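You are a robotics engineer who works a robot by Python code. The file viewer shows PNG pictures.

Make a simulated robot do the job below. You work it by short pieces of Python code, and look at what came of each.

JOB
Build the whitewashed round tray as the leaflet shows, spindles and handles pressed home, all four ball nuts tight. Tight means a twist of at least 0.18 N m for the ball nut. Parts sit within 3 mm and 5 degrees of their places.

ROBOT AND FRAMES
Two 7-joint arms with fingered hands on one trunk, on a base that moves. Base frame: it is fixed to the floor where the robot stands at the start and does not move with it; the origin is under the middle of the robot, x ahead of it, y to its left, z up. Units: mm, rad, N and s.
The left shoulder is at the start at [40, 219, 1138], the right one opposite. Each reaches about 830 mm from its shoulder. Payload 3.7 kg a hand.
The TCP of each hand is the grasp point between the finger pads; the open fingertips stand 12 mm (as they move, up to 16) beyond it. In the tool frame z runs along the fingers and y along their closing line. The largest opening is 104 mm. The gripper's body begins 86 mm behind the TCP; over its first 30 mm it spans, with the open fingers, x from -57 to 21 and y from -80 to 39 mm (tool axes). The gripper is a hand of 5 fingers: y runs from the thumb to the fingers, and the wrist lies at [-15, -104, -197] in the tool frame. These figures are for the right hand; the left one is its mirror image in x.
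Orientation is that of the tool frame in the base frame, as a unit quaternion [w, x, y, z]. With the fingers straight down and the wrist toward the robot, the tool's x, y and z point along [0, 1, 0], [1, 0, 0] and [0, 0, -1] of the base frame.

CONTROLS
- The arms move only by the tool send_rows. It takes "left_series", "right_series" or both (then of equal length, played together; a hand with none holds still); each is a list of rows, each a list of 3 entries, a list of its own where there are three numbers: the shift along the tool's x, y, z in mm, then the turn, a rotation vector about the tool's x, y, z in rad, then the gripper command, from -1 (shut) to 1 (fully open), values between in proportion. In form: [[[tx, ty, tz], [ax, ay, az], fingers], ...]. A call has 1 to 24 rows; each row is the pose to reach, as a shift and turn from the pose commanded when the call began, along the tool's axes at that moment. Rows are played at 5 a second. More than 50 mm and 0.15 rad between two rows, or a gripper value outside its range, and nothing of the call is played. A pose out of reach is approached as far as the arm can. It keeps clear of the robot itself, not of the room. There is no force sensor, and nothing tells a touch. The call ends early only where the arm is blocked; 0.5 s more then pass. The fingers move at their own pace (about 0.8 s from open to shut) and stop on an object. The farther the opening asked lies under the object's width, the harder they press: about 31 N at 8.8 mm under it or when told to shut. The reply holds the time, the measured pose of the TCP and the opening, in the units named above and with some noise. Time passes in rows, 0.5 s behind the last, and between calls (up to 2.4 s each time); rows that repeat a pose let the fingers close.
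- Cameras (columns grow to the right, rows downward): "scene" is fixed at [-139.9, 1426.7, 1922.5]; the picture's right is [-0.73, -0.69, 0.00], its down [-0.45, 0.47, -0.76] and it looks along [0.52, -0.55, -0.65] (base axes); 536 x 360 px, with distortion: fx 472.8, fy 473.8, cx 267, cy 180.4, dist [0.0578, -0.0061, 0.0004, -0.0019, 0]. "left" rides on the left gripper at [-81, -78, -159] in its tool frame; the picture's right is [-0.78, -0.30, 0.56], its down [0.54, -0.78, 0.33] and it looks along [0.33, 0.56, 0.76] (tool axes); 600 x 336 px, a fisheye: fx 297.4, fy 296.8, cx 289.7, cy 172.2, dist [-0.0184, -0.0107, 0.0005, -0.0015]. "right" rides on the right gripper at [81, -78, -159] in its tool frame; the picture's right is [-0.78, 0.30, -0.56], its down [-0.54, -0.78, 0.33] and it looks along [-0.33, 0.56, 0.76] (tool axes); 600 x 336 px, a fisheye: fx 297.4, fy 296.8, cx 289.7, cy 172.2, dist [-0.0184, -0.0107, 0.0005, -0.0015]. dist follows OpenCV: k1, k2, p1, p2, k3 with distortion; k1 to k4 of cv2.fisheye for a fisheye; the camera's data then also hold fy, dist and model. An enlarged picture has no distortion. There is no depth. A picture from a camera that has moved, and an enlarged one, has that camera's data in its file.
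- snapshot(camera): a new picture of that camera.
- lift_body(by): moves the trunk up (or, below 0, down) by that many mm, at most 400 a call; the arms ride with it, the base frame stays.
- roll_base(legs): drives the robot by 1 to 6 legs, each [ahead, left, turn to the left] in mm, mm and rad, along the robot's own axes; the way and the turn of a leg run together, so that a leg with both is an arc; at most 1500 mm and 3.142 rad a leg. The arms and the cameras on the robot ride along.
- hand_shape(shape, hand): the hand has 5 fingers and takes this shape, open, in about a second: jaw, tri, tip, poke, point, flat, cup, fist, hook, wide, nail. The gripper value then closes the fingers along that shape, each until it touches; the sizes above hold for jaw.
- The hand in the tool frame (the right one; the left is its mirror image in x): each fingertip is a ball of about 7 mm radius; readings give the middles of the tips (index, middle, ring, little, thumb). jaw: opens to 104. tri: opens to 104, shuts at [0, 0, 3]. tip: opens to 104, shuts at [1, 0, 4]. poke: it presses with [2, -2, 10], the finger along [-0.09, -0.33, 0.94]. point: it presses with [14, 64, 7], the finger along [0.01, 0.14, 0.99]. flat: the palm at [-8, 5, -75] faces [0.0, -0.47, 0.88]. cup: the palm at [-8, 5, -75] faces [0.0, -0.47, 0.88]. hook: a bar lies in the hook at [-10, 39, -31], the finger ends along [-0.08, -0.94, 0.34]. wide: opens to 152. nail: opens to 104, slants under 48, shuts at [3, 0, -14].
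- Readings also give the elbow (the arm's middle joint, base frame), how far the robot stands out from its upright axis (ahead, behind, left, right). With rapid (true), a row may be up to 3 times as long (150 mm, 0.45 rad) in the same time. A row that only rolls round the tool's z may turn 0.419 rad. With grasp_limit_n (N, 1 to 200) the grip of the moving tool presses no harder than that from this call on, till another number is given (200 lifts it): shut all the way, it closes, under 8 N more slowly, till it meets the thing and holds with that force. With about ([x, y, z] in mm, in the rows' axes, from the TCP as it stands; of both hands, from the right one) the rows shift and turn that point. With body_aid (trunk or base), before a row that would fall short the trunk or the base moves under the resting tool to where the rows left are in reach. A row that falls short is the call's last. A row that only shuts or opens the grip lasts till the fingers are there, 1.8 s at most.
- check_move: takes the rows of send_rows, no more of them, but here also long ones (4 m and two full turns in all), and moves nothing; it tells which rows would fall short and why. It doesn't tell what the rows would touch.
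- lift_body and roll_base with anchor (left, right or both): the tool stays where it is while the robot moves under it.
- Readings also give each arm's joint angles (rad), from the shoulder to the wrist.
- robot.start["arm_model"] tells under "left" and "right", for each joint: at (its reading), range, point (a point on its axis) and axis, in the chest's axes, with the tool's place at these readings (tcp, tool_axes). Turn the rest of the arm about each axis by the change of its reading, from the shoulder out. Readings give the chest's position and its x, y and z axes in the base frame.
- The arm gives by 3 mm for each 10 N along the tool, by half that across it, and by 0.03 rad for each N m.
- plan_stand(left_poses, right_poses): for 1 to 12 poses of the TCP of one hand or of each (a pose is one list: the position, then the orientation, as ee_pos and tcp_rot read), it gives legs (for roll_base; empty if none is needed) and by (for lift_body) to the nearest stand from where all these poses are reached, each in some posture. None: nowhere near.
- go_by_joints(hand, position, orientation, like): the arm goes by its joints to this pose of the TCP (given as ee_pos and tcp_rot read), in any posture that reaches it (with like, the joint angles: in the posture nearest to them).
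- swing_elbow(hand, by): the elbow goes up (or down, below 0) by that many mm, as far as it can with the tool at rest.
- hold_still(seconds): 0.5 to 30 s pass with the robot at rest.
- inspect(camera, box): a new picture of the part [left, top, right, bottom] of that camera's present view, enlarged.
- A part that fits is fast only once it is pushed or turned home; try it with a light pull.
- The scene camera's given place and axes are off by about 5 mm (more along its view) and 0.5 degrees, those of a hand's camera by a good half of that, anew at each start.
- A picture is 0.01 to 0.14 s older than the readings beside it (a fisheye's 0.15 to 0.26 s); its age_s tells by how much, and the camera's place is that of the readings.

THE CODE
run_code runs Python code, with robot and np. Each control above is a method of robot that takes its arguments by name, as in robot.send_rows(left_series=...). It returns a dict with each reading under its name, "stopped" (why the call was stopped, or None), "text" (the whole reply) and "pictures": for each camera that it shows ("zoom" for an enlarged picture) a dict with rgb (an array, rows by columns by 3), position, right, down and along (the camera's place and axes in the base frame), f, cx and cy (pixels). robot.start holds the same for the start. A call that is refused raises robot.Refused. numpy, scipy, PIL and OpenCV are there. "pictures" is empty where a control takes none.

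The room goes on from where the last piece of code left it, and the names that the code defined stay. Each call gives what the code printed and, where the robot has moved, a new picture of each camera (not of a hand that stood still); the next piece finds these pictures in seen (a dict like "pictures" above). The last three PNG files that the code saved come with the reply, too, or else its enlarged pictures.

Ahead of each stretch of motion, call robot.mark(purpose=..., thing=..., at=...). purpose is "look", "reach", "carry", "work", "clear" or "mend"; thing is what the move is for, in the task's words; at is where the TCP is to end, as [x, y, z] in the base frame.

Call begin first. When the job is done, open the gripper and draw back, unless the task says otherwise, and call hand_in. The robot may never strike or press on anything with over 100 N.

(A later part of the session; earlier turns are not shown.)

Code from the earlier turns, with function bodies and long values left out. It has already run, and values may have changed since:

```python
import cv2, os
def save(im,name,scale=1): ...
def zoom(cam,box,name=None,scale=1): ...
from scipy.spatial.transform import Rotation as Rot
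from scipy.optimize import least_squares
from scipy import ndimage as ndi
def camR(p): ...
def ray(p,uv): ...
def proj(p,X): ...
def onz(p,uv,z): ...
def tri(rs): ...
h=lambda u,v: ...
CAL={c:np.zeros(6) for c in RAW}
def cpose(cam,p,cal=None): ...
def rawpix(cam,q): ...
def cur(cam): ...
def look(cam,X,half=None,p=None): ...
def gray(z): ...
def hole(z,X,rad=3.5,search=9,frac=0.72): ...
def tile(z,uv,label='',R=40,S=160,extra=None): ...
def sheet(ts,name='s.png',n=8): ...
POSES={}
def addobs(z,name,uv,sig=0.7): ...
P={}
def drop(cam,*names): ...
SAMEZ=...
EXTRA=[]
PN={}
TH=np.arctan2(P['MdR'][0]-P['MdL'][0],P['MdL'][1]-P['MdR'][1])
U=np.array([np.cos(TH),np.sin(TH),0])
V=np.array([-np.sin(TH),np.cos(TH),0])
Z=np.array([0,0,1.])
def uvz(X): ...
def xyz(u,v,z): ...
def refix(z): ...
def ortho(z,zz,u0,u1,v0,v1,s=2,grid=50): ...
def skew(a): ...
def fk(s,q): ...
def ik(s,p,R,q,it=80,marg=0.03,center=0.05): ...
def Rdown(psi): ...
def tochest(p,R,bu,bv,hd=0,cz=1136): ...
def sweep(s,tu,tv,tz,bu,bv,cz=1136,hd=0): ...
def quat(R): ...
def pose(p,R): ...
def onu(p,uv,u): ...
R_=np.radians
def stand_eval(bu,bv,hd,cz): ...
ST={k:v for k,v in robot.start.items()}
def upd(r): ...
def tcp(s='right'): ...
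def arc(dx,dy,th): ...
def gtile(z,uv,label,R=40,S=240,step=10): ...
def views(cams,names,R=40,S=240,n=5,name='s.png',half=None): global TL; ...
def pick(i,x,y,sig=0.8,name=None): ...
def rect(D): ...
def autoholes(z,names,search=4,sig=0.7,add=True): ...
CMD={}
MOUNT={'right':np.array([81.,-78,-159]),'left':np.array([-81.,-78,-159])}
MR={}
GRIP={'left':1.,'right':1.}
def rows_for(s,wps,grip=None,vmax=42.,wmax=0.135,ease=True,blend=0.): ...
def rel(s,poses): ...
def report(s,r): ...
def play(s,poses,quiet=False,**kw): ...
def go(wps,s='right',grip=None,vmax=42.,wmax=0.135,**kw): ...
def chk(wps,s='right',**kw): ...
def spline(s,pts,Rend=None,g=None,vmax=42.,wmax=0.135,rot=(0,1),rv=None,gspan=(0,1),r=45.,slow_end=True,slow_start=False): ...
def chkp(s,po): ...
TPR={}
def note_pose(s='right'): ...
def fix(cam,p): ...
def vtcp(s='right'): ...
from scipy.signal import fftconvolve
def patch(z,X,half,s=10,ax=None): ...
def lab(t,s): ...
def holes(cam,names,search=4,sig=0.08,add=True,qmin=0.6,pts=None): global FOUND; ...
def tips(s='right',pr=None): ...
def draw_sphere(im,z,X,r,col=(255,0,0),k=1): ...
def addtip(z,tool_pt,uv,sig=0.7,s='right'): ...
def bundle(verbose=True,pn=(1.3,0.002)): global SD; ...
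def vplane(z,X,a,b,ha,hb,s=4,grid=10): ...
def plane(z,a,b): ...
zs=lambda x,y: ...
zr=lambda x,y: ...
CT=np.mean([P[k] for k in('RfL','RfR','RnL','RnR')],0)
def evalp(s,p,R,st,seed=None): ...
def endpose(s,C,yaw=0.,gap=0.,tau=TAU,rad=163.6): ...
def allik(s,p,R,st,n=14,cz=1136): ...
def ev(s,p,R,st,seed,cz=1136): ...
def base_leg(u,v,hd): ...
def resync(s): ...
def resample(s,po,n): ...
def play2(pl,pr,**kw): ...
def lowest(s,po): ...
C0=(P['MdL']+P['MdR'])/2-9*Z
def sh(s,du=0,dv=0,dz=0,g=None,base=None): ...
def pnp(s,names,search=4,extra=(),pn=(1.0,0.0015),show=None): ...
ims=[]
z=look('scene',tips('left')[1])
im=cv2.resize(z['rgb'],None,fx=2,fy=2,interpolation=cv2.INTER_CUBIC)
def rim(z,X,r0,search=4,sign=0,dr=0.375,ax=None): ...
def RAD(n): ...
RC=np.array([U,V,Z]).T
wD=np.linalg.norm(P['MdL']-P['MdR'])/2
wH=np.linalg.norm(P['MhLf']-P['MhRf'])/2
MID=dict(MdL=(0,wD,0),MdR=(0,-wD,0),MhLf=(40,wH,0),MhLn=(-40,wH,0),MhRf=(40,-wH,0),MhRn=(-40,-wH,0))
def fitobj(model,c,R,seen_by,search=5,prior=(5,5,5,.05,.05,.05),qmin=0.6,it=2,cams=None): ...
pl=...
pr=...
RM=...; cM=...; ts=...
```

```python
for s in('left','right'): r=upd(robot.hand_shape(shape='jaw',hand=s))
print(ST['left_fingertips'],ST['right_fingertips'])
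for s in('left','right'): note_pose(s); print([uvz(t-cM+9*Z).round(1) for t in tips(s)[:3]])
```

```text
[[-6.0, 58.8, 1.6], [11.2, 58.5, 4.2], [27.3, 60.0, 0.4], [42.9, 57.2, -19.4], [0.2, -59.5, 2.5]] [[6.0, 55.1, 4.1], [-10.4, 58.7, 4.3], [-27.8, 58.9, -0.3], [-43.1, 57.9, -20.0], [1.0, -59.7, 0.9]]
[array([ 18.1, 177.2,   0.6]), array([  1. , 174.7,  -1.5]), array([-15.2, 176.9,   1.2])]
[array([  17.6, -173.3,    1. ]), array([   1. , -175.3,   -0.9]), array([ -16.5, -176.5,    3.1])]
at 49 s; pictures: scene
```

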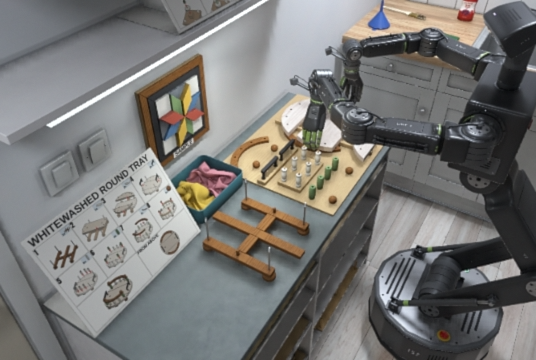

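```python
g=2*76/104-1
pl=[sh('left',-3,-1,-1),sh('left',-6,-3,-2),sh('left',-6,-3,-2,g),sh('left',-6,-3,-2,g),sh('left',-6,-3,-2,g),sh('left',-6,-3,-2,g)]
pr=[sh('right',-3,1,-1.5),sh('right',-6,3,-3),sh('right',-6,3,-3,g),sh('right',-6,3,-3,g),sh('right',-6,3,-3,g),sh('right',-6,3,-3,g)]
r=play2(pl,pr,grasp_limit_n=20); print(ST['left_fingertips'],ST['right_fingertips'])
for s in('left','right'): note_pose(s); print([uvz(t-cM+9*Z).round(1) for t in tips(s)[:4]])
cM,RM,ts=fitobj(MID,cM,RM,{'left':['MdL','MhLf'],'right':['MdR','MhRf'],'scene':['MhLn']},search=6,prior=(5,5,3,.02,.05,.03)); sheet(ts)
```

```text
t=57.8 left cmd [763.2  85.2 903.8] psi 93.4 err [ 0.9  3.1 -1.8] None rot [10. -0. -0.] open 75.4 
t=57.8 right cmd [ 763.6 -161.8  902.2] psi -93.6 err [-0.7 -4.4 -0.3] None rot [-5.  1. -4.] open 83.5 
[[-5.4, 44.6, 3.5], [11.4, 45.4, 3.3], [28.4, 45.8, 0.6], [42.2, 44.8, -12.4], [1.1, -46.3, 2.8]] [[6.6, 51.6, 3.5], [-11.8, 53.1, 4.0], [-28.1, 51.7, 0.4], [-43.2, 47.7, -13.7], [0.2, -41.2, 4.5]]
[array([ 12.8, 165.6,   2. ]), array([ -4. , 165.4,   1.8]), array([-21.1, 166. ,   4. ]), array([-35.1, 170.3,  16. ])]
[array([  12.8, -170.8,   -0.8]), array([  -5.6, -170.7,   -2. ]), array([ -21.9, -170. ,    1.9]), array([ -37.2, -172.1,   16.2])]
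part [753.88 -41.38 881.66] rot(u,v,z) mrad [ 15.2  42.9 -15. ] n 5 res 7.1
at 59 s; pictures: scene, right, left, s.png
```

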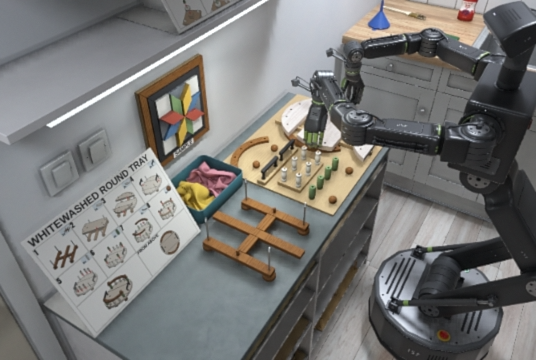

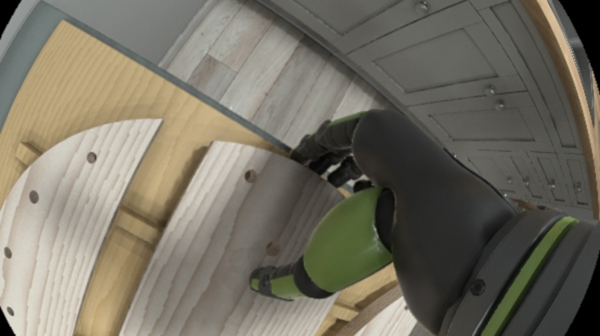

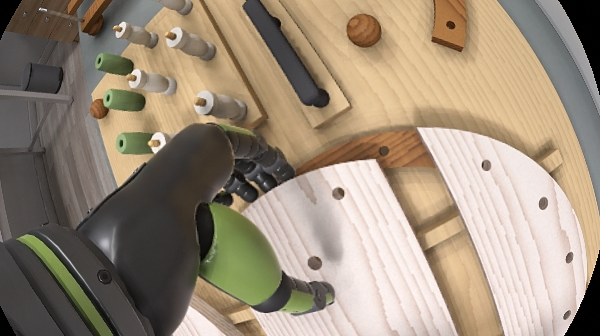

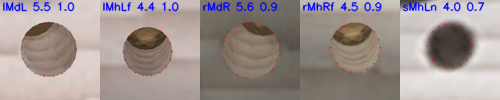

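```python
robot.mark(purpose='carry',thing='middle plank',at=[float(x) for x in endpose('right',CT)[0]])
r=play2([sh('left',0,0,dz) for dz in(3,10,20)],[sh('right',0,0,dz) for dz in(3,10,20)]); print(ST['left_fingertips'],ST['right_fingertips'])
r=upd(robot.hold_still(seconds=0.5))
ts=pnp('left',['F1','F2','F3','F4','A5'],search=6)+pnp('right',['F2','F3','F4','F5','N4'],search=6)
cM,RM,t2=fitobj(MID,xyz(754,-41,903),RC,{'left':['MdL','MhLf'],'right':['MdR','MhRf'],'scene':['MhLn']},search=6,prior=(5,5,5,.02,.1,.03)); sheet(ts+t2)
for s in('left','right'): print([uvz(t-cM+9*Z).round(1) for t in tips(s)[:4]])
```

```text
t=60.7 left cmd [763.2  85.2 923.8] psi 93.4 err [ 1.2  2.3 -1. ] None rot [10.  2. -1.] open 74.6 
t=60.7 right cmd [ 763.6 -161.8  922.2] psi -93.6 err [-0.4 -4.8 -2. ] None rot [-5.  1. -4.] open 83.5 
[[-5.4, 44.6, 3.5], [12.1, 45.4, 4.3], [28.4, 45.8, 0.6], [42.2, 44.8, -12.4], [1.1, -46.3, 2.8]] [[6.6, 51.6, 3.5], [-11.8, 53.1, 4.0], [-28.1, 51.7, 0.4], [-43.2, 47.7, -13.7], [0.2, -41.2, 4.5]]
left pnp n=5 maxres 1.3 tcp [763.7  88.5 924. ] minus cmd [0.5 3.4 0.2] [9.8 2.5 1.2]
right pnp n=5 maxres 0.8 tcp [ 764.9 -164.8  921.6] minus cmd [ 1.2 -3.  -0.5] [-5.1  0.   0.7]
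part [755.58 -41.71 902.28] rot(u,v,z) mrad [22.5 49.9 -4.1] n 5 res 3.9
[array([ 10.4, 168. ,   5.9]), array([ -4.9, 167.6,   6.1]), array([-22.8, 168.7,   9.1]), array([-36.9, 172.9,  21.2])]
[array([  13.1, -167.4,    1.3]), array([  -5.3, -167.4,    0.1]), array([ -21.6, -166.8,    4. ]), array([ -36.9, -168.8,   18.3])]
at 69 s; pictures: scene, right, left, s.png
```

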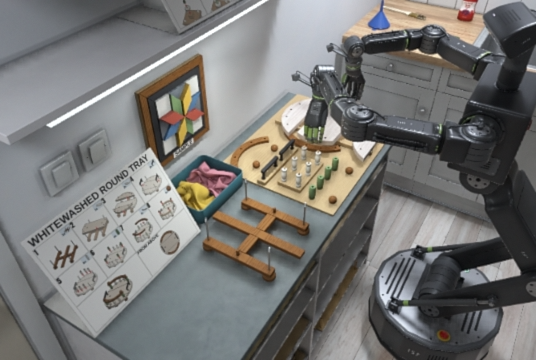

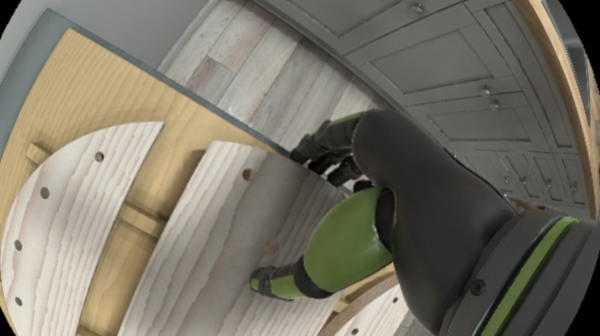

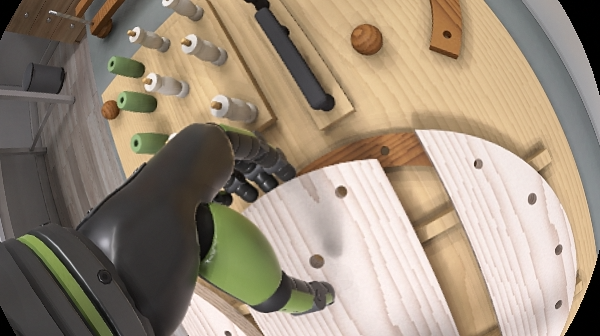

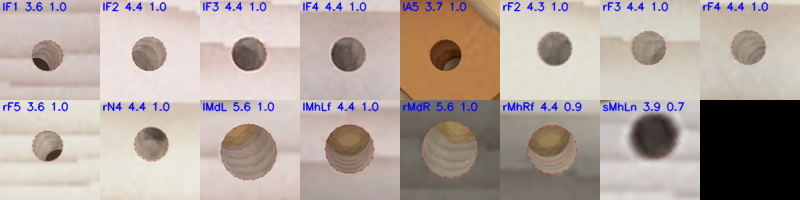

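```python
CURPID={}
def upd(r):
    ST.update({k:v for k,v in r.items() if k not in('pictures',)}); CURPID.clear(); return r
def note_pose(s='right'):
    if s in CURPID: return CURPID[s]
    c=robot.snapshot(camera=s)['pictures'][s]; o,R=np.array(c['position'],float),camR(c); pid=(s,tuple(np.round(o,1))); POSES[pid]=(o,R)
    p,Rt=tcp(s); TPR[pid]=np.r_[R.T@(p+Rt@MOUNT[s]-o),Rot.from_matrix(R.T@Rt@MR[s]).as_rotvec()]; CURPID[s]=pid; return pid
def _apply(cam,p,o,R):
    pid=(cam,tuple(np.round(o,1))); e=CAL[cam]+(PN[pid] if pid in PN else TPR[pid]/2 if pid in TPR else 0)
    q=dict(p); q['nom']=(o,R); q['cam']=cam; Rn=R@Rot.from_rotvec(e[3:]).as_matrix()
    q['position']=o+R@e[:3];q['right'],q['down'],q['along']=Rn[:,0],Rn[:,1],Rn[:,2]; return q
def fix(cam,p):
    if cam=='scene': return _apply(cam,p,np.array(p['position'],float),camR(p))
    return _apply(cam,p,*POSES[note_pose(cam)])
def refix(z): return _apply(z['cam'],z,*z['nom'])
_SCN=robot.start['pictures']['scene']
def cur(cam): return fix(cam,_SCN if cam=='scene' else {})
def vtcp(s='right'):
    pid=note_pose(s); o,R=POSES[pid]; e=PN.get(pid,TPR[pid]/2); Rt=R@Rot.from_rotvec(e[3:]).as_matrix()@MR[s].T; return o+R@e[:3]-Rt@MOUNT[s],Rt
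for i in range(2):
    ts=pnp('left',['F1','F2','F3','F4','A5'],search=6)+pnp('right',['F2','F3','F4','F5','N4'],search=6)
    cM,RM,t2=fitobj(MID,cM,RM,{'left':['MdL','MhLf'],'right':['MdR','MhRf'],'scene':['MhLn']},search=4,prior=(5,5,5,.02,.1,.03))
    for s in('left','right'): print([uvz(t-cM+9*Z).round(1) for t in tips(s)[:4]])
z=look('scene',tips('left')[1]); im=cv2.resize(z['rgb'],None,fx=2,fy=2,interpolation=cv2.INTER_CUBIC); save(im,'a.png')
```

```text
left pnp n=5 maxres 1.2 tcp [765.   87.7 923.1] minus cmd [ 1.8  2.5 -0.7] [7.6 0.9 0.3]
right pnp n=5 maxres 1.3 tcp [ 763.6 -165.1  922.2] minus cmd [ 0.  -3.3  0. ] [-4.6 -0.1 -2.5]
part [756.13 -42.4  900.73] rot(u,v,z) mrad [  1.9 143.3 -10.9] n 5 res 0.3
[array([ 11.4, 168. ,   6.5]), array([ -3.9, 167.6,   6.7]), array([-21.8, 168.7,   9.6]), array([-35.9, 173. ,  21.6])]
[array([  11.2, -167. ,    3.3]), array([  -7.2, -166.9,    2.2]), array([ -23.5, -166.3,    6. ]), array([ -38.8, -168.3,   20.4])]
left pnp n=5 maxres 0.8 tcp [765.   87.4 923.4] minus cmd [ 1.7  2.3 -0.4] [10.2  1.   1.3]
right pnp n=5 maxres 1.3 tcp [ 763.8 -164.9  922.3] minus cmd [ 0.1 -3.2  0.2] [-6.6  0.3 -2.2]
part [756.53 -42.29 899.98] rot(u,v,z) mrad [  0.3 150.7 -10.9] n 4 res 0.5
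[array([ 10.8, 167.7,   7.6]), array([ -4.5, 167.3,   7.8]), array([-22.4, 168.3,  10.8]), array([-36.4, 172.6,  22.8])]
[array([  10.9, -167.1,    4.3]), array([  -7.5, -167. ,    3.2]), array([ -23.8, -166.3,    7. ]), array([ -39.1, -168.3,   21.4])]
at 85 s; pictures: a.png
```

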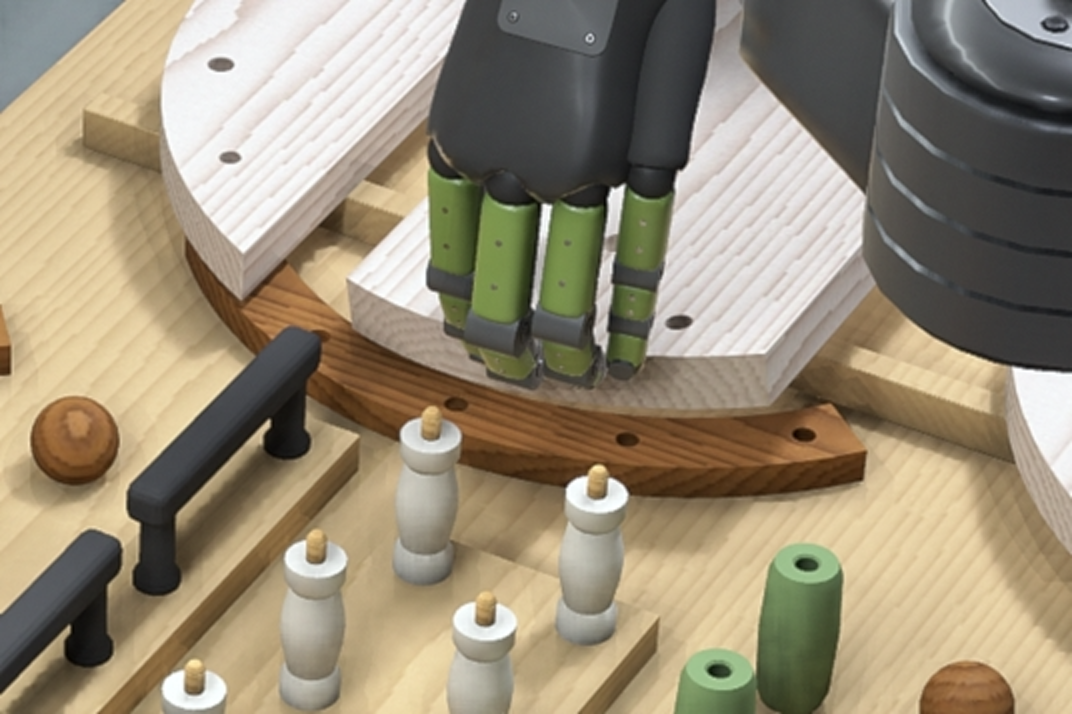

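```python
robot.mark(purpose='mend',thing='middle plank',at=[float(x) for x in CMD['right'][0]+xyz(0,13,-16)])
pl=[sh('left',0,6,0),sh('left',0,13,-2),sh('left',0,13,-8),sh('left',0,13,-13),sh('left',0,13,-16),sh('left',0,13,-16,1),sh('left',1,13,-16,1)]
pr=[sh('right',0,6,0),sh('right',0,13,-2),sh('right',0,13,-8),sh('right',0,13,-13),sh('right',0,13,-16),sh('right',0,13,-16,1),sh('right',1,13,-16,1)]
r=play2(pl,pr); print(ST['left_fingertips'],ST['right_fingertips'])
ts=pnp('left',['F1','F2','F3','F4','A5'],search=6)+pnp('right',['F2','F3','F4','F5','N4'],search=6)
cM,RM,t2=fitobj(MID,xyz(756,-29,884.4),RC,{'left':['MdL','MhLf'],'right':['MdR','MhRf'],'scene':['MhLn']},search=6,prior=(5,5,2,.01,.02,.03)); sheet(ts+t2)
for s in('left','right'): print([uvz(t-cM+9*Z).round(1) for t in tips(s)[:4]])
zl=look('left',xyz(800,120,860),half=70); save(ortho(zl,P['A5'][2],730,880,50,190,s=5,grid=10),'a.png'); print(uvz(P['A5']),uvz(P['G4']),uvz(P['F1']))
```

```text
t=92.5 left cmd [764.2  98.2 907.8] psi 93.4 err [-1.7 -0.9  0.4] None rot [-0.  0. -0.] open 97.5 
t=92.5 right cmd [ 764.6 -148.8  906.2] psi -93.6 err [-0.2 -1.8  2.1] None rot [4. 1. 0.] open 102.0 
[[-6.3, 56.0, 4.3], [10.7, 59.5, 3.4], [28.2, 59.3, 0.0], [42.3, 54.4, -18.1], [-0.1, -59.3, 1.4]] [[5.8, 59.0, 2.4], [-10.5, 59.7, 4.6], [-27.5, 59.6, 0.8], [-43.5, 56.4, -18.5], [-0.3, -60.2, 1.2]]
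left pnp n=5 maxres 7.3 tcp [763.5  97.5 908.9] minus cmd [-0.7 -0.7  1.1] [-0.7 -1.4 -1.7]
right pnp n=5 maxres 0.9 tcp [ 764.4 -148.2  907.8] minus cmd [-0.2  0.5  1.7] [ 2.6 -1.  -1.1]
part [755.9  -28.37 884.05] rot(u,v,z) mrad [ -2.6   0.8 -11.4] n 4 res 0.2
[array([ 11.2, 173.5,   3.7]), array([ -5.9, 176.1,   2.9]), array([-23.5, 176.5,   5.9]), array([-37.8, 179.9,  24.2])]
[array([  11. , -171. ,    2.8]), array([  -5.2, -169.5,    0.6]), array([ -22.3, -170.1,    3.9]), array([ -38.7, -175.4,   22.5])]
[937.92 161.18 861.38] [636.61 178.32 898.65] [895.26  62.13 884.29]
at 99 s; pictures: scene, right, left, s.png, a.png
```

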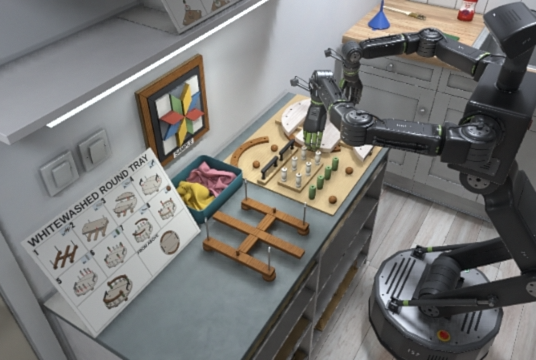

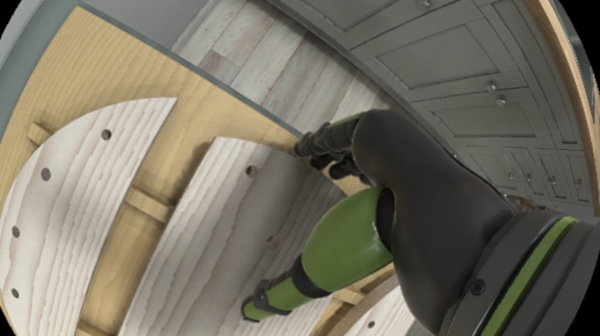

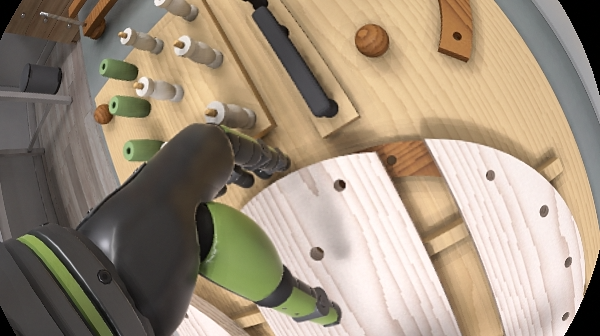

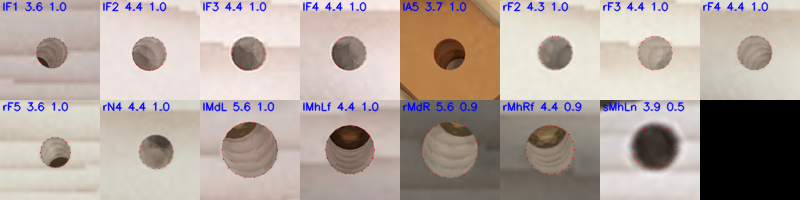

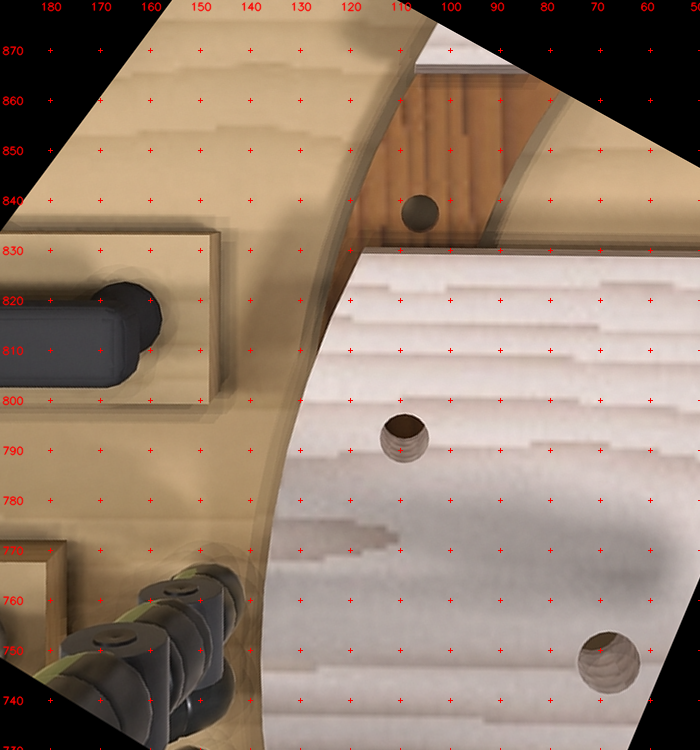

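```python
yawM=np.arctan2(RM[:,0]@V,RM[:,0]@U); OFF={'left':xyz(0.3,-0.4,0.7),'right':xyz(-0.2,0.3,1.8)}
def ep(s,ztip,rr,tau,g=1.):
    p,R=endpose(s,np.r_[(cM-1.5*U)[:2],ztip],yawM,gap=rr-170.6,tau=R_(tau)); return (p-OFF[s],R,g)
g=2*84/104-1; po={}
for s in('left','right'):
    e=0.8 if s=='left' else -0.3
    po[s]=[ep(s,876,174,31),ep(s,870,173.5,34),ep(s,863,173,36),ep(s,859.8,171.5,36),ep(s,859.8,169.5+e,36),ep(s,859.8,169.5+e,36,g),ep(s,859.8,169.5+e,36,g),ep(s,859.8,169.5+e,36,g)]
    chkp(s,po[s])
r=play2(po['left'],po['right'],grasp_limit_n=10); print(ST['left_fingertips'],ST['right_fingertips'])
for s in('left','right'): print([uvz(t-cM+9*Z).round(1) for t in tips(s)[:4]])
z=look('scene',tips('left')[1]); im=cv2.resize(z['rgb'],None,fx=2,fy=2,interpolation=cv2.INTER_CUBIC); save(im,'a.png')
```

```text
8 rows: every row is in reach
8 rows: every row is in reach
t=105.3 left cmd [769.3  97.3 896.7] psi 92.8 err [-1.2  0.7 -2.3] None rot [ 7. -1. -0.] open 82.4 
t=105.3 right cmd [ 766.9 -153.2  895.6] psi -94.2 err [-0.7 -1.1  0.3] None rot [-2.  1.  4.] open 85.0 
[[-6.2, 48.5, 3.3], [10.6, 49.1, 2.9], [27.4, 48.7, -0.4], [43.5, 49.0, -15.6], [-0.6, -50.2, 3.3]] [[5.8, 51.4, 4.2], [-12.3, 46.9, 4.0], [-26.8, 50.0, 0.0], [-43.0, 50.1, -16.2], [-0.6, -49.9, 2.9]]
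[array([ 17.2, 164.5, -10.1]), array([  0.4, 164.4, -10.2]), array([-16.5, 165.1,  -7.3]), array([-33.1, 173.4,   4.9])]
[array([  13.4, -165.1,  -12.3]), array([  -4.4, -160.3,   -9.5]), array([ -19.2, -164.2,   -8.1]), array([ -36. , -172.6,    5. ])]
at 105 s; pictures: scene, right, left, a.png
```

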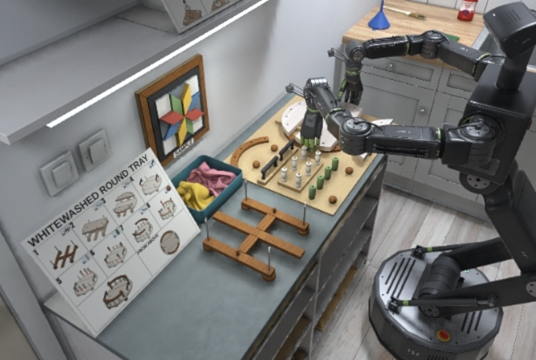

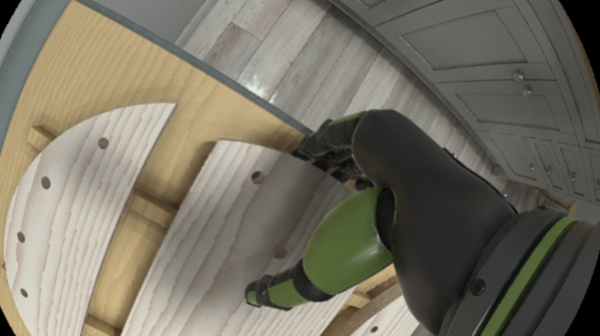

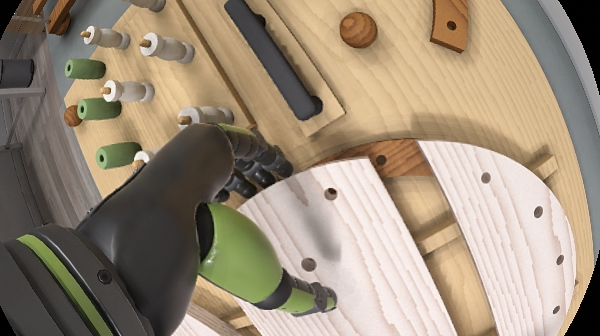

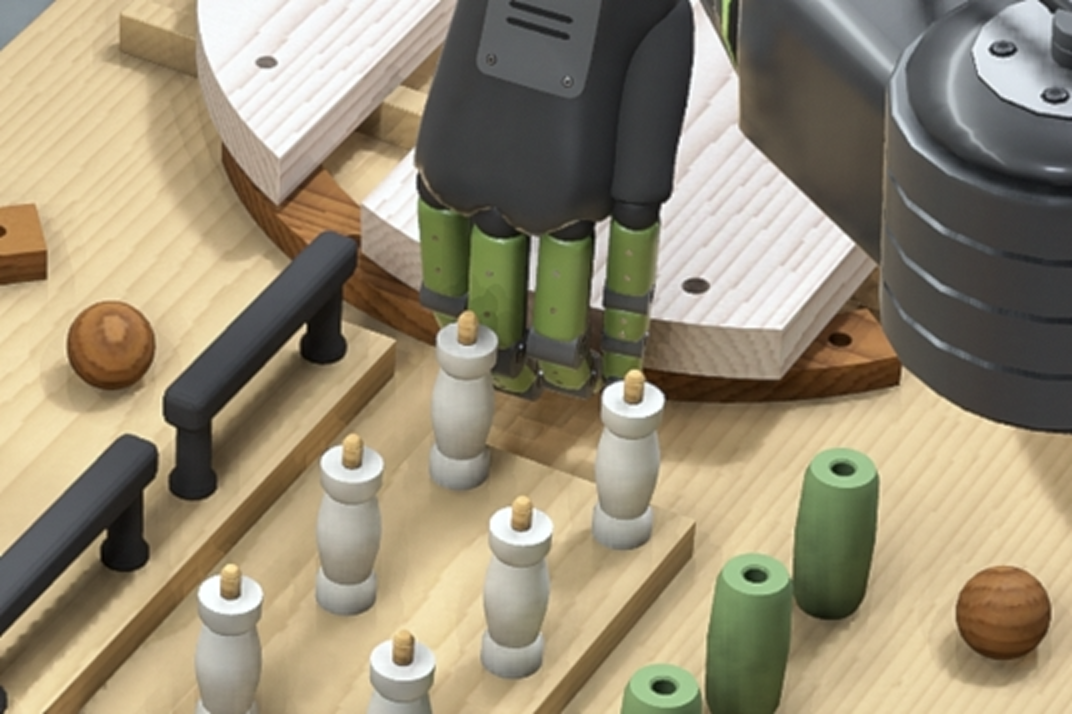

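```python
robot.mark(purpose='carry',thing='middle plank',at=[float(x) for x in endpose('right',CT)[0]])
r=play2([sh('left',0,0,dz) for dz in(4,11,20)],[sh('right',0,0,dz) for dz in(4,11,20)]); print(ST['left_fingertips'],ST['right_fingertips'])
ts=pnp('left',['F1','F3','A5'],search=6)+pnp('right',['F3','F5','N4'],search=6)
cM,RM,t2=fitobj(MID,xyz(756,-29,907),RM,{'left':['MdL','MhLf'],'right':['MdR','MhRf']},search=7,prior=(5,5,5,.02,.1,.03))
r=upd(robot.hold_still(seconds=2)); print(ST['clock'],ST['left_fingertips'],ST['right_fingertips'])
ts=pnp('left',['F1','F3','A5'],search=6)+pnp('right',['F3','F5','N4'],search=6)
cM,RM,t2=fitobj(MID,cM,RM,{'left':['MdL','MhLf'],'right':['MdR','MhRf'],'scene':['MhLn']},search=4,prior=(5,5,5,.02,.1,.03))
for s in('left','right'): print([uvz(t-cM+9*Z).round(1) for t in tips(s)[:4]])
z=look('scene',tips('left')[1]); im=cv2.resize(z['rgb'],None,fx=2,fy=2,interpolation=cv2.INTER_CUBIC); save(im,'a.png')
```

```text
t=106.4 left cmd [769.3  97.3 916.7] psi 92.8 err [-0.1  0.7 -0.6] None rot [12.  1.  1.] open 84.5 
t=106.4 right cmd [ 766.9 -153.2  915.6] psi -94.2 err [ 0.1 -1.9  1.1] None rot [-3.  0.  1.] open 85.1 
[[-6.2, 48.5, 3.3], [10.6, 49.1, 2.9], [26.8, 50.4, -0.2], [43.5, 49.0, -15.6], [-0.6, -50.2, 3.3]] [[5.7, 47.8, 4.6], [-11.1, 49.6, 4.2], [-28.2, 48.5, 0.5], [-43.0, 50.1, -16.2], [-0.6, -49.9, 2.9]]
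left pnp n=3 maxres 0.4 tcp [769.5  98.5 916.6] minus cmd [ 0.2  1.2 -0.1] [ 8.9 -0.8  1.4]
right pnp n=3 maxres 0.1 tcp [ 766.8 -154.4  915.9] minus cmd [-0.2 -1.3  0.3] [-2.1 -0.1 -0.3]
part [757.12 -31.03 909.67] rot(u,v,z) mrad [-14.9  16.  -10.8] n 4 res 0.4
108.4 [[-5.7, 48.8, 3.9], [11.4, 49.1, 3.5], [26.8, 50.4, -0.2], [43.5, 49.0, -15.6], [-0.6, -50.2, 3.3]] [[5.6, 48.7, 4.0], [-11.1, 49.6, 4.2], [-26.9, 49.5, -0.3], [-43.0, 50.1, -16.2], [-0.6, -49.9, 2.9]]
left pnp n=3 maxres 0.3 tcp [769.4  97.9 916.4] minus cmd [ 0.1  0.6 -0.3] [ 7.  -2.2  0.5]
right pnp n=3 maxres 0.3 tcp [ 767.1 -154.2  916.8] minus cmd [ 0.2 -1.   1.2] [0.1 0.4 0.4]
part [756.22 -31.31 910.09] rot(u,v,z) mrad [-23.6 -12.9 -11.4] n 4 res 0.2
[array([ 17. , 166.8, -16.3]), array([ -0.1, 166.5, -16.2]), array([-15.6, 168.9, -14. ]), array([-32.7, 175.9,  -0.7])]
[array([  13.8, -160.2,  -16.1]), array([  -2.9, -159.6,  -16.8]), array([ -18.8, -161.1,  -13.1]), array([ -35.6, -169.7,   -0.6])]
at 108 s; pictures: scene, right, left, a.png
```

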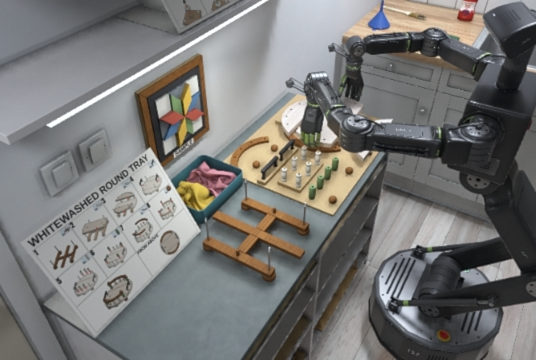

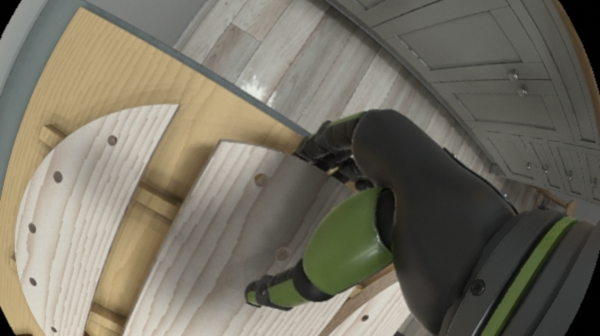

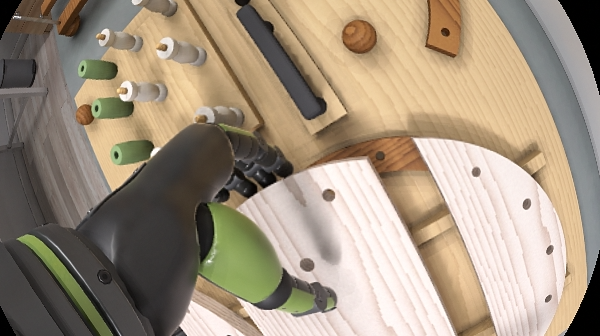

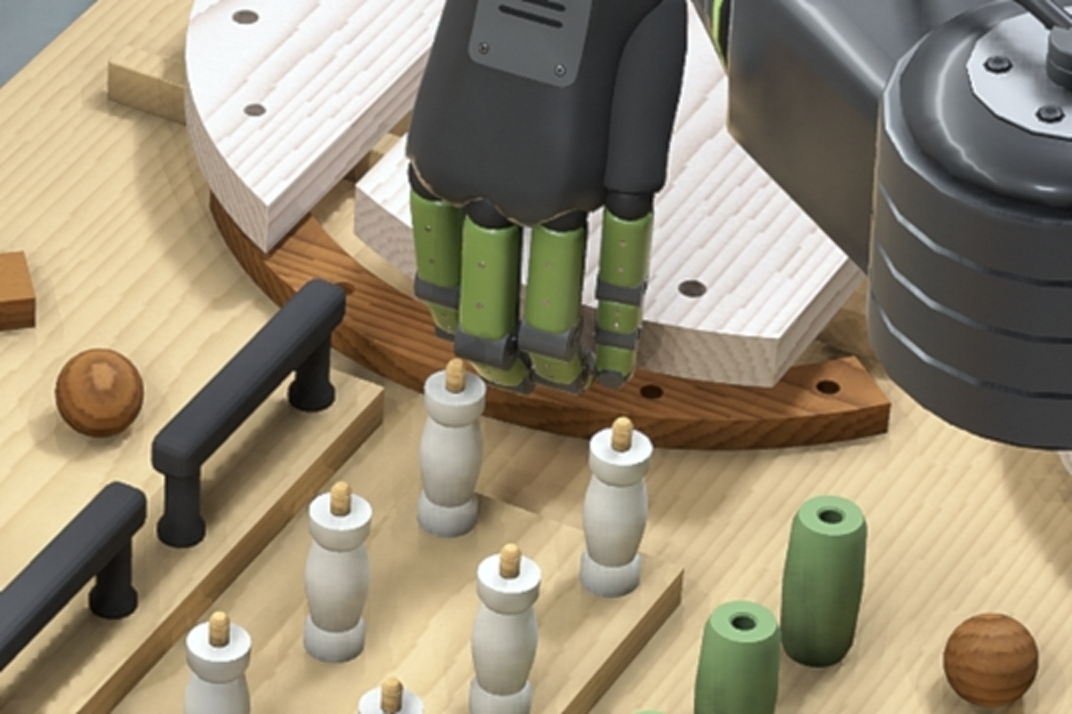

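```python
steps=[(0,0.3,6),(0,0.8,20),(0,1.4,42),(-8,2,66),(-25,2,88),(-45,2,102),(-57,2,107),(-62,2,108)]
r=play2([sh('left',a,-b,c+2*b) for a,b,c in steps],[sh('right',a,b,c) for a,b,c in steps]); print(ST['left_fingertips'],ST['right_fingertips'])
cM,RM,t2=fitobj(MID,cM+xyz(-62,0,111),RM,{'left':['MdL','MhLf'],'right':['MdR','MhRf'],'scene':['MhLn']},search=6,prior=(5,5,5,.02,.1,.03))
for s in('left','right'): print([uvz(t-cM+9*Z).round(1) for t in tips(s)[:4]])
z=look('scene',tips('left')[1]); im=cv2.resize(z['rgb'],None,fx=2,fy=2,interpolation=cv2.INTER_CUBIC); save(im,'a.png')
```

```text
t=110.5 left cmd [ 707.3   95.3 1028.7] psi 92.8 err [0.8 0.5 0.3] None rot [ 5. -3.  0.] open 83.0 
t=110.5 right cmd [ 704.9 -151.2 1023.6] psi -94.2 err [ 0.7 -2.7  0.2] None rot [ 1. -0.  1.] open 85.1 
[[-5.7, 48.8, 3.9], [12.1, 46.4, 4.3], [28.1, 51.5, -0.3], [43.5, 49.0, -15.6], [-0.6, -50.2, 3.3]] [[5.8, 47.4, 3.9], [-11.1, 49.6, 4.2], [-27.3, 48.8, -0.7], [-43.0, 50.1, -16.2], [-0.6, -49.9, 2.9]]
part [ 692.2   -30.23 1021.82] rot(u,v,z) mrad [  7.4 -24.4  -4. ] n 4 res 1.9
[array([ 19.1, 162.8, -15.1]), array([  1.4, 159.7, -14.1]), array([-14.9, 165.7, -13.4]), array([-30.7, 171.8,   0.5])]
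[array([  17. , -158.6,  -20.2]), array([  -0. , -159. ,  -21.7]), array([ -16.3, -160.1,  -17.3]), array([ -32.7, -169.1,   -5.5])]
at 111 s; pictures: scene, right, left, a.png
```

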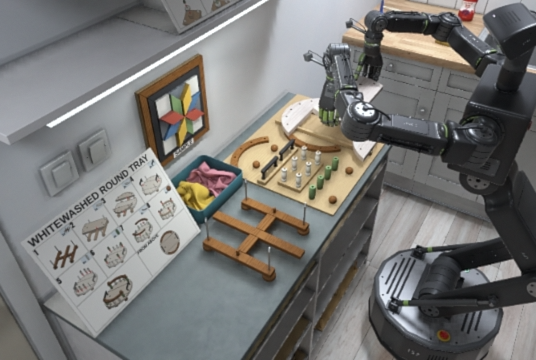

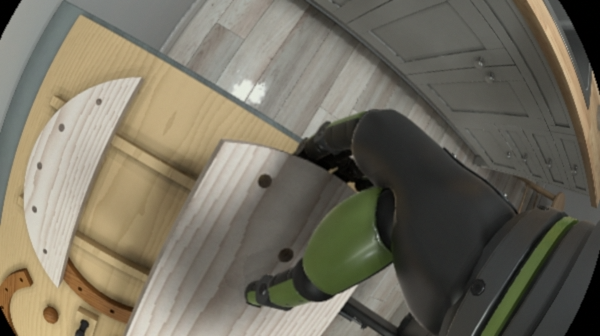

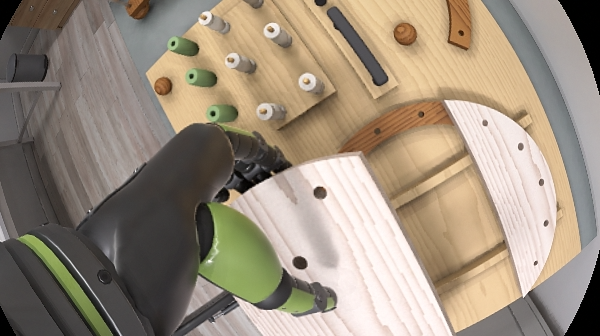

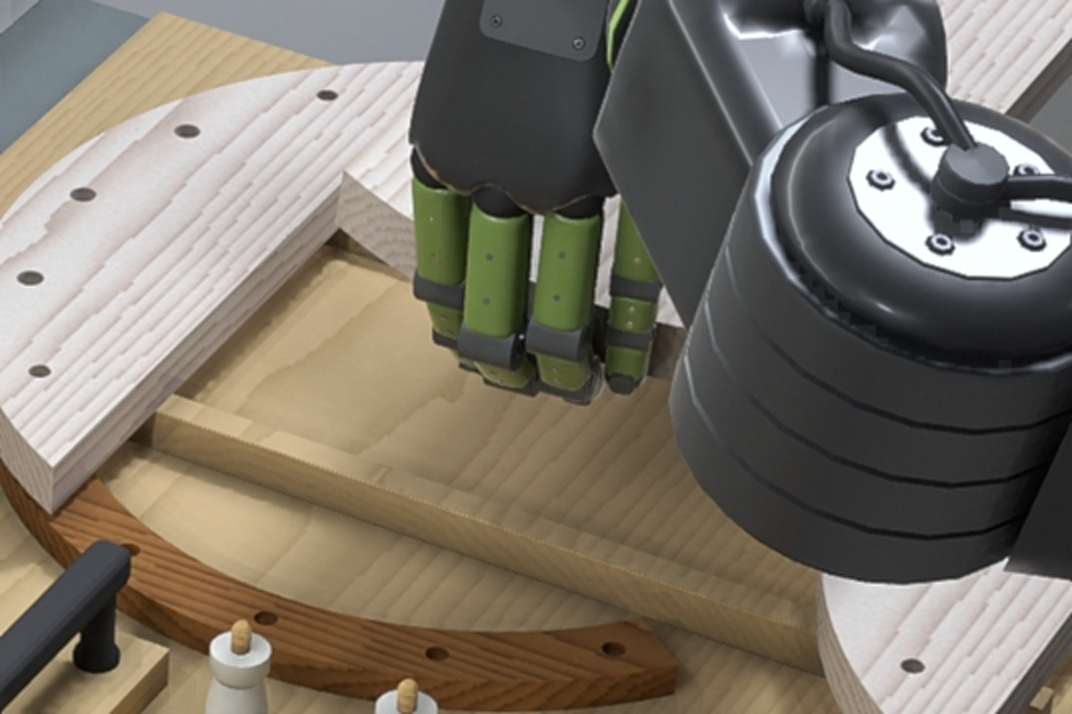

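```python
pre={s:vtcp(s) for s in('left','right')}; x,y,th=ST['robot x, y, heading']; print(uvz([x,y,0]),np.degrees(th-TH))
b=uvz([x,y,0]); r=upd(robot.roll_base(legs=[base_leg(b[0]+1,b[1]+628,np.degrees(th-TH)+0.1)])); print(r['text'])
```

```text
[185.28  -0.08   0.  ] 0.6245749313260817
clock: 131.2
left_ee_pos: [546.4, 853.0, 1029.0]
left_tcp_rot: [0.041, -0.123, 0.943, -0.305]
left_opening: 85.7
left_shape: jaw
left_fingertips: [[-6.4, 49.8, 4.2], [11.0, 48.5, 3.7], [27.8, 49.6, 0.2], [43.5, 49.0, -15.6], [-0.6, -50.2, 3.3]]
left_joint angles: [1.759, 0.482, -1.48, 1.443, 1.7, -1.78, 2.597]
left_elbow: [300.2, 1065.0, 1194.7]
right_ee_pos: [595.0, 611.2, 1023.9]
right_tcp_rot: [-0.31, 0.948, 0.066, -0.021]
right_opening: 84.4
right_shape: jaw
right_fingertips: [[6.0, 49.2, 4.2], [-11.1, 49.6, 4.2], [-27.7, 50.2, -0.3], [-43.0, 50.1, -16.2], [-0.6, -49.9, 2.9]]
right_joint angles: [1.782, 0.654, -1.531, 1.517, 1.719, -1.759, 2.525]
right_elbow: [431.1, 330.5, 1192.6]
trunk travel left (down, up): [-374.0, 98.0]
robot x, y, heading: [59.0, 653.8, 0.217]
stands out: [555.0, 359.0, 417.0, 464.0]
chest position: [60.1, 653.3, 1135.3]
chest axes: [[0.9768, 0.2139, -0.0033], [-0.2139, 0.9769, 0.0004], [0.0033, 0.0003, 1.0]]
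at 131 s; pictures: scene, right, left
```

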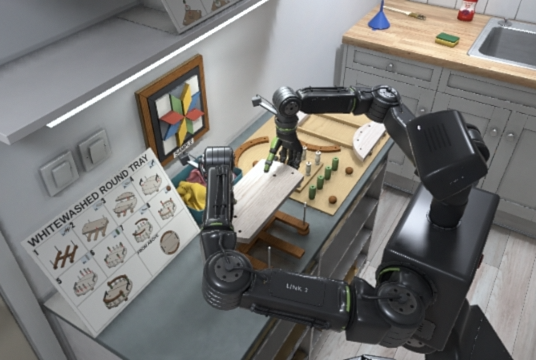

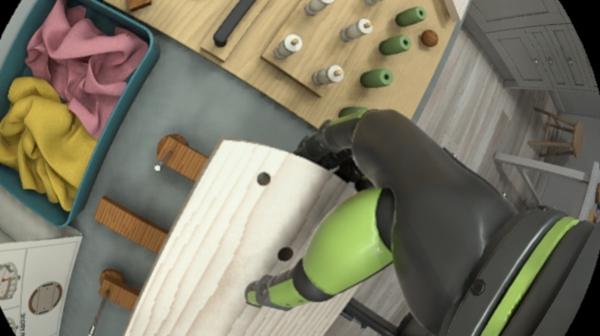

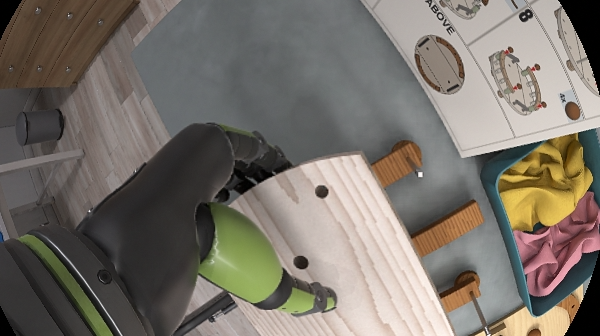

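```python
for n in('fL','fR','nL','nR'): P['b'+n]=np.r_[P['R'+n][:2],880.]
views(['left','right'],['RfL','RfR','bfL','bfR'],R=50,S=200,n=4)
```

```text
at 131 s; pictures: s.png
```

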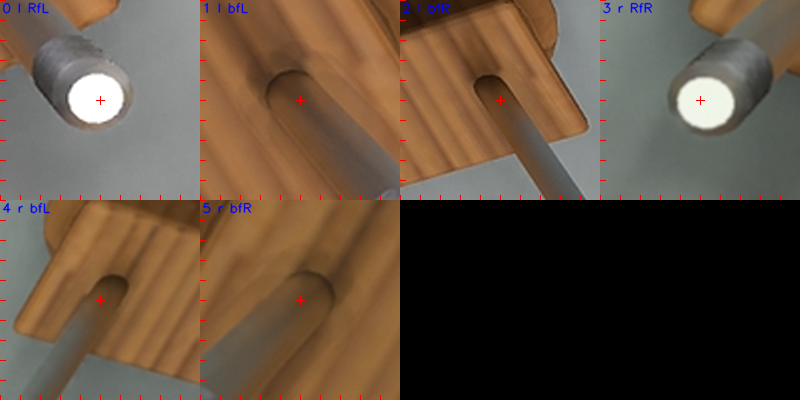

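```python
for i,x,y,sg in [(0,96,98,.8),(1,290,93,1.2),(2,489,88,1.),(3,705.5,103,.8),(4,114,288,1.),(5,309,294,1.2)]: pick(i,x,y,sg)
def rodsv(D): return np.r_[(D['bfL']-D['RfL'])[:2]/0.15,(D['bfR']-D['RfR'])[:2]/0.15]
EXTRA[:]=[rect,rodsv]; SAMEZ.append(['bfL','bfR'])
ts=holes('right',['G2','G3','G4'])
bundle()
for n in ['RfL','RfR','RnL','RnR','bfL']: print(n,uvz(P[n]),SD[n])
z=refix(TL[0][0]); f=rim(z,P['RfL'],2.1,2,dr=0.6); print('tip face r',f[1],f[2])
CT=np.mean([P[k] for k in('RfL','RfR','RnL','RnR')],0); CT[2]=P['bfL'][2]; dd=P['RfL']-P['RfR']; yawT=np.arctan2(-dd@U,dd@V); print(uvz(CT),yawT*1000)
cM,RM,t2=fitobj(MID,xyz(700,598,1021),RM,{'left':['MdL','MhLf'],'right':['MdR','MhRf'],'scene':['MhRn','MhRf']},search=7,prior=(5,5,5,.02,.1,.03)); sheet(ts+t2)
for s in('left','right'): resync(s); print([uvz(t-cM+9*Z).round(1) for t in tips(s)[:4]])
```

```text
scene [ 1.74  0.29 17.61] [-3.07  0.96  0.88] +- [1.4 1.2 1.9] [0.7 0.9 0.8]
left [-0.98 -1.12 -1.93] [ 6.39 -4.7   4.09] +- [0.7 0.6 0.9] [1.1 1.  1.1]
right [-0.84  3.68  2.51] [-0.37  0.78 -2.21] +- [0.4 0.4 0.7] [1.  0.9 1.1]
rms 0.41 bad [] tips [-0.6 -0.1 -0.4  0.5 -0.1  0.4  0.4 -0.9]
RfL [799.67 699.17 967.65] [0.62 0.62 0.81]
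RfR [798.77 497.78 967.6 ] [0.53 0.51 0.81]
RnL [591.46 700.1  967.67] [0.61 0.6  0.81]
RnR [590.56 498.72 967.65] [0.52 0.49 0.81]
bfL [799.6  699.22 875.93] [0.64 0.64 1.04]
tip face r 2.054879646130658 1.0
[695.12 598.94 875.93] -4.437867742514253
part [ 697.14  597.15 1023.84] rot(u,v,z) mrad [  1.8 -18.3  -4.8] n 5 res 1.0
left resync [ 710.8  721.8 1029.3] psi 92.84 z [  32.9 -584.1 -811. ]
[array([ 18.2, 162.9, -18.1]), array([  0.9, 161.2, -17. ]), array([-16.1, 163.3, -14.9]), array([-32.2, 171.2,  -1.7])]
right resync [ 708.9  475.9 1024.2] psi -93.93 z [  41.2  587.8 -807.9]
[array([  15.1, -158.8,  -23. ]), array([  -1.9, -158. ,  -23.3]), array([ -18.7, -160. ,  -20. ]), array([ -34.6, -168.2,   -7.1])]
at 131 s; pictures: s.png
```

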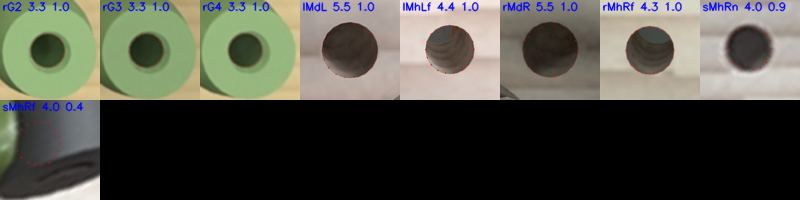

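```python
def rigid(s,c0,dc,rv,fr):
    p,R=CMD[s]; out=[]
    for f in fr:
        a,b=(f,f) if np.isscalar(f) else f   # a: level part and turn, b: height
        Q=Rot.from_rotvec(np.asarray(rv)*a).as_matrix(); out.append((c0+np.r_[dc[:2]*a,dc[2]*b]+Q@(p-c0),Q@R,GRIP[s]))
    return out
RT=Rot.from_rotvec([0,0,yawT]).as_matrix()@RC
rv=Rot.from_matrix(RT@RM.T).as_rotvec(); dc=CT+43*Z-cM; print(uvz(dc),uvz(rv))
fr=[(0.3,0.06),(0.7,0.2),(1,0.4),(1,0.62),(1,0.8),(1,0.93),(1,1)]
r=play2(rigid('left',cM,dc,rv,fr),rigid('right',cM,dc,rv,fr))
def RAD(n): return 2.05 if n[0]=='R' else 5.5 if n[:2]=='Md' else 4.35 if n[:2]=='Mh' else (3.6 if n[1] in '15' else 4.35) if n[0] in 'FN' else 3.3 if n[0]=='G' else 3.6
ts=pnp('left',['RfL','RfR'])+pnp('right',['RfL','RfR','G2','G3','G4'])
cM,RM,t2=fitobj(MID,CT+43*Z,RT,{'left':['MdL','MhLf'],'right':['MdR','MhRf'],'scene':['MhRn','MhLn']},search=5,prior=(5,5,5,.02,.1,.03)); sheet(ts+t2)
```

```text
[  -2.02    1.79 -104.91] [-0.    0.02  0.  ]
t=133.2 left cmd [708.8 723.6 923.9] psi 93.6 err [ 0.4  1.3 -1.1] None rot [-2. -1. -1.] open 85.0 
t=133.2 right cmd [706.9 477.7 919.3] psi -94.7 err [-1.7 -1.7  0.4] None rot [ 4. -2.  0.] open 85.1 
left pnp n=1 maxres 0.1 tcp [708.9 722.8 923.6] minus cmd [ 0.1 -0.8 -0.3] [-0.7 -0.3 -0.5]
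right pnp n=3 maxres 0.3 tcp [706.6 477.5 920.2] minus cmd [-0.2 -0.2  0.9] [ 4.9 -2.3  1. ]
part [695.8  598.75 920.23] rot(u,v,z) mrad [  2.1 -48.7  -9.4] n 6 res 1.8
at 133 s; pictures: scene, right, left, s.png
```

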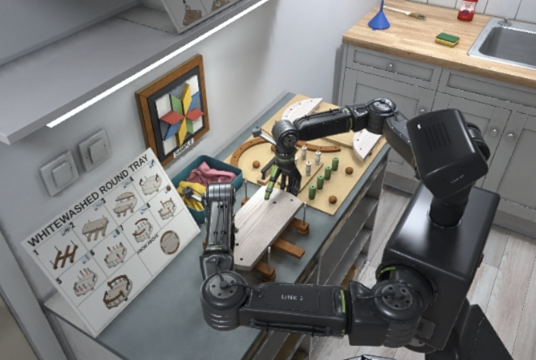

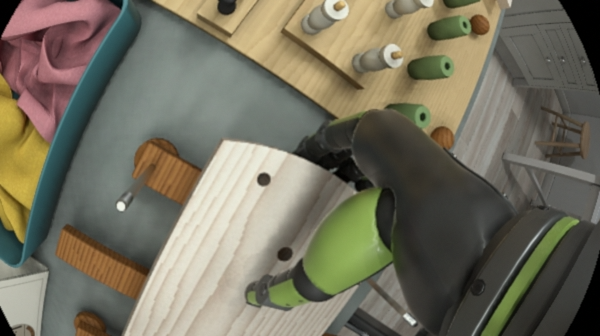

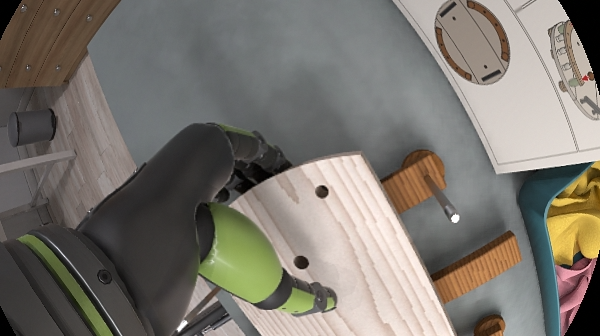

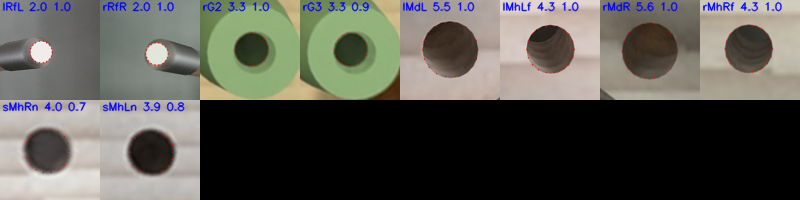

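```python
def outline_mid(zs=(0,-18)):
    a=np.arcsin(73.15/163.6); t=np.linspace(-a,a,25); L=np.c_[163.6*np.sin(t),163.6*np.cos(t)]; E=np.linspace(1,-1,40)*L[0,1]
    q=np.vstack([L,-L,np.c_[E*0+73.15,E],np.c_[E*0-73.15,E]]); return np.vstack([np.c_[q,np.full(len(q),z)] for z in zs])
def overlay(z,pts,k=1,col=(255,0,0),im=None,gam=0.8,rad=1):
    if im is None: im=(255*(cv2.resize(z['rgb'],None,fx=k,fy=k,interpolation=cv2.INTER_CUBIC)/255.)**gam).astype(np.uint8)
    for uv in proj(z,np.asarray(pts)):
        if np.all(np.abs(uv)<5000): cv2.circle(im,(int(round((uv[0]+.5)*k-.5)),int(round((uv[1]+.5)*k-.5))),rad,col,-1)
    return im
z=look('scene',cM,half=175); save(overlay(z,outline_mid()@RM.T+cM,k=2.4),'a.png')
ims=[]
for s,sg in(('left',1),('right',-1)):
    z=look(s,cM+RM@[73,sg*135,0],half=45); ims.append(overlay(z,outline_mid()@RM.T+cM))
save(np.hstack(ims),'b.png')
```

```text
at 133 s; pictures: a.png, b.png
```

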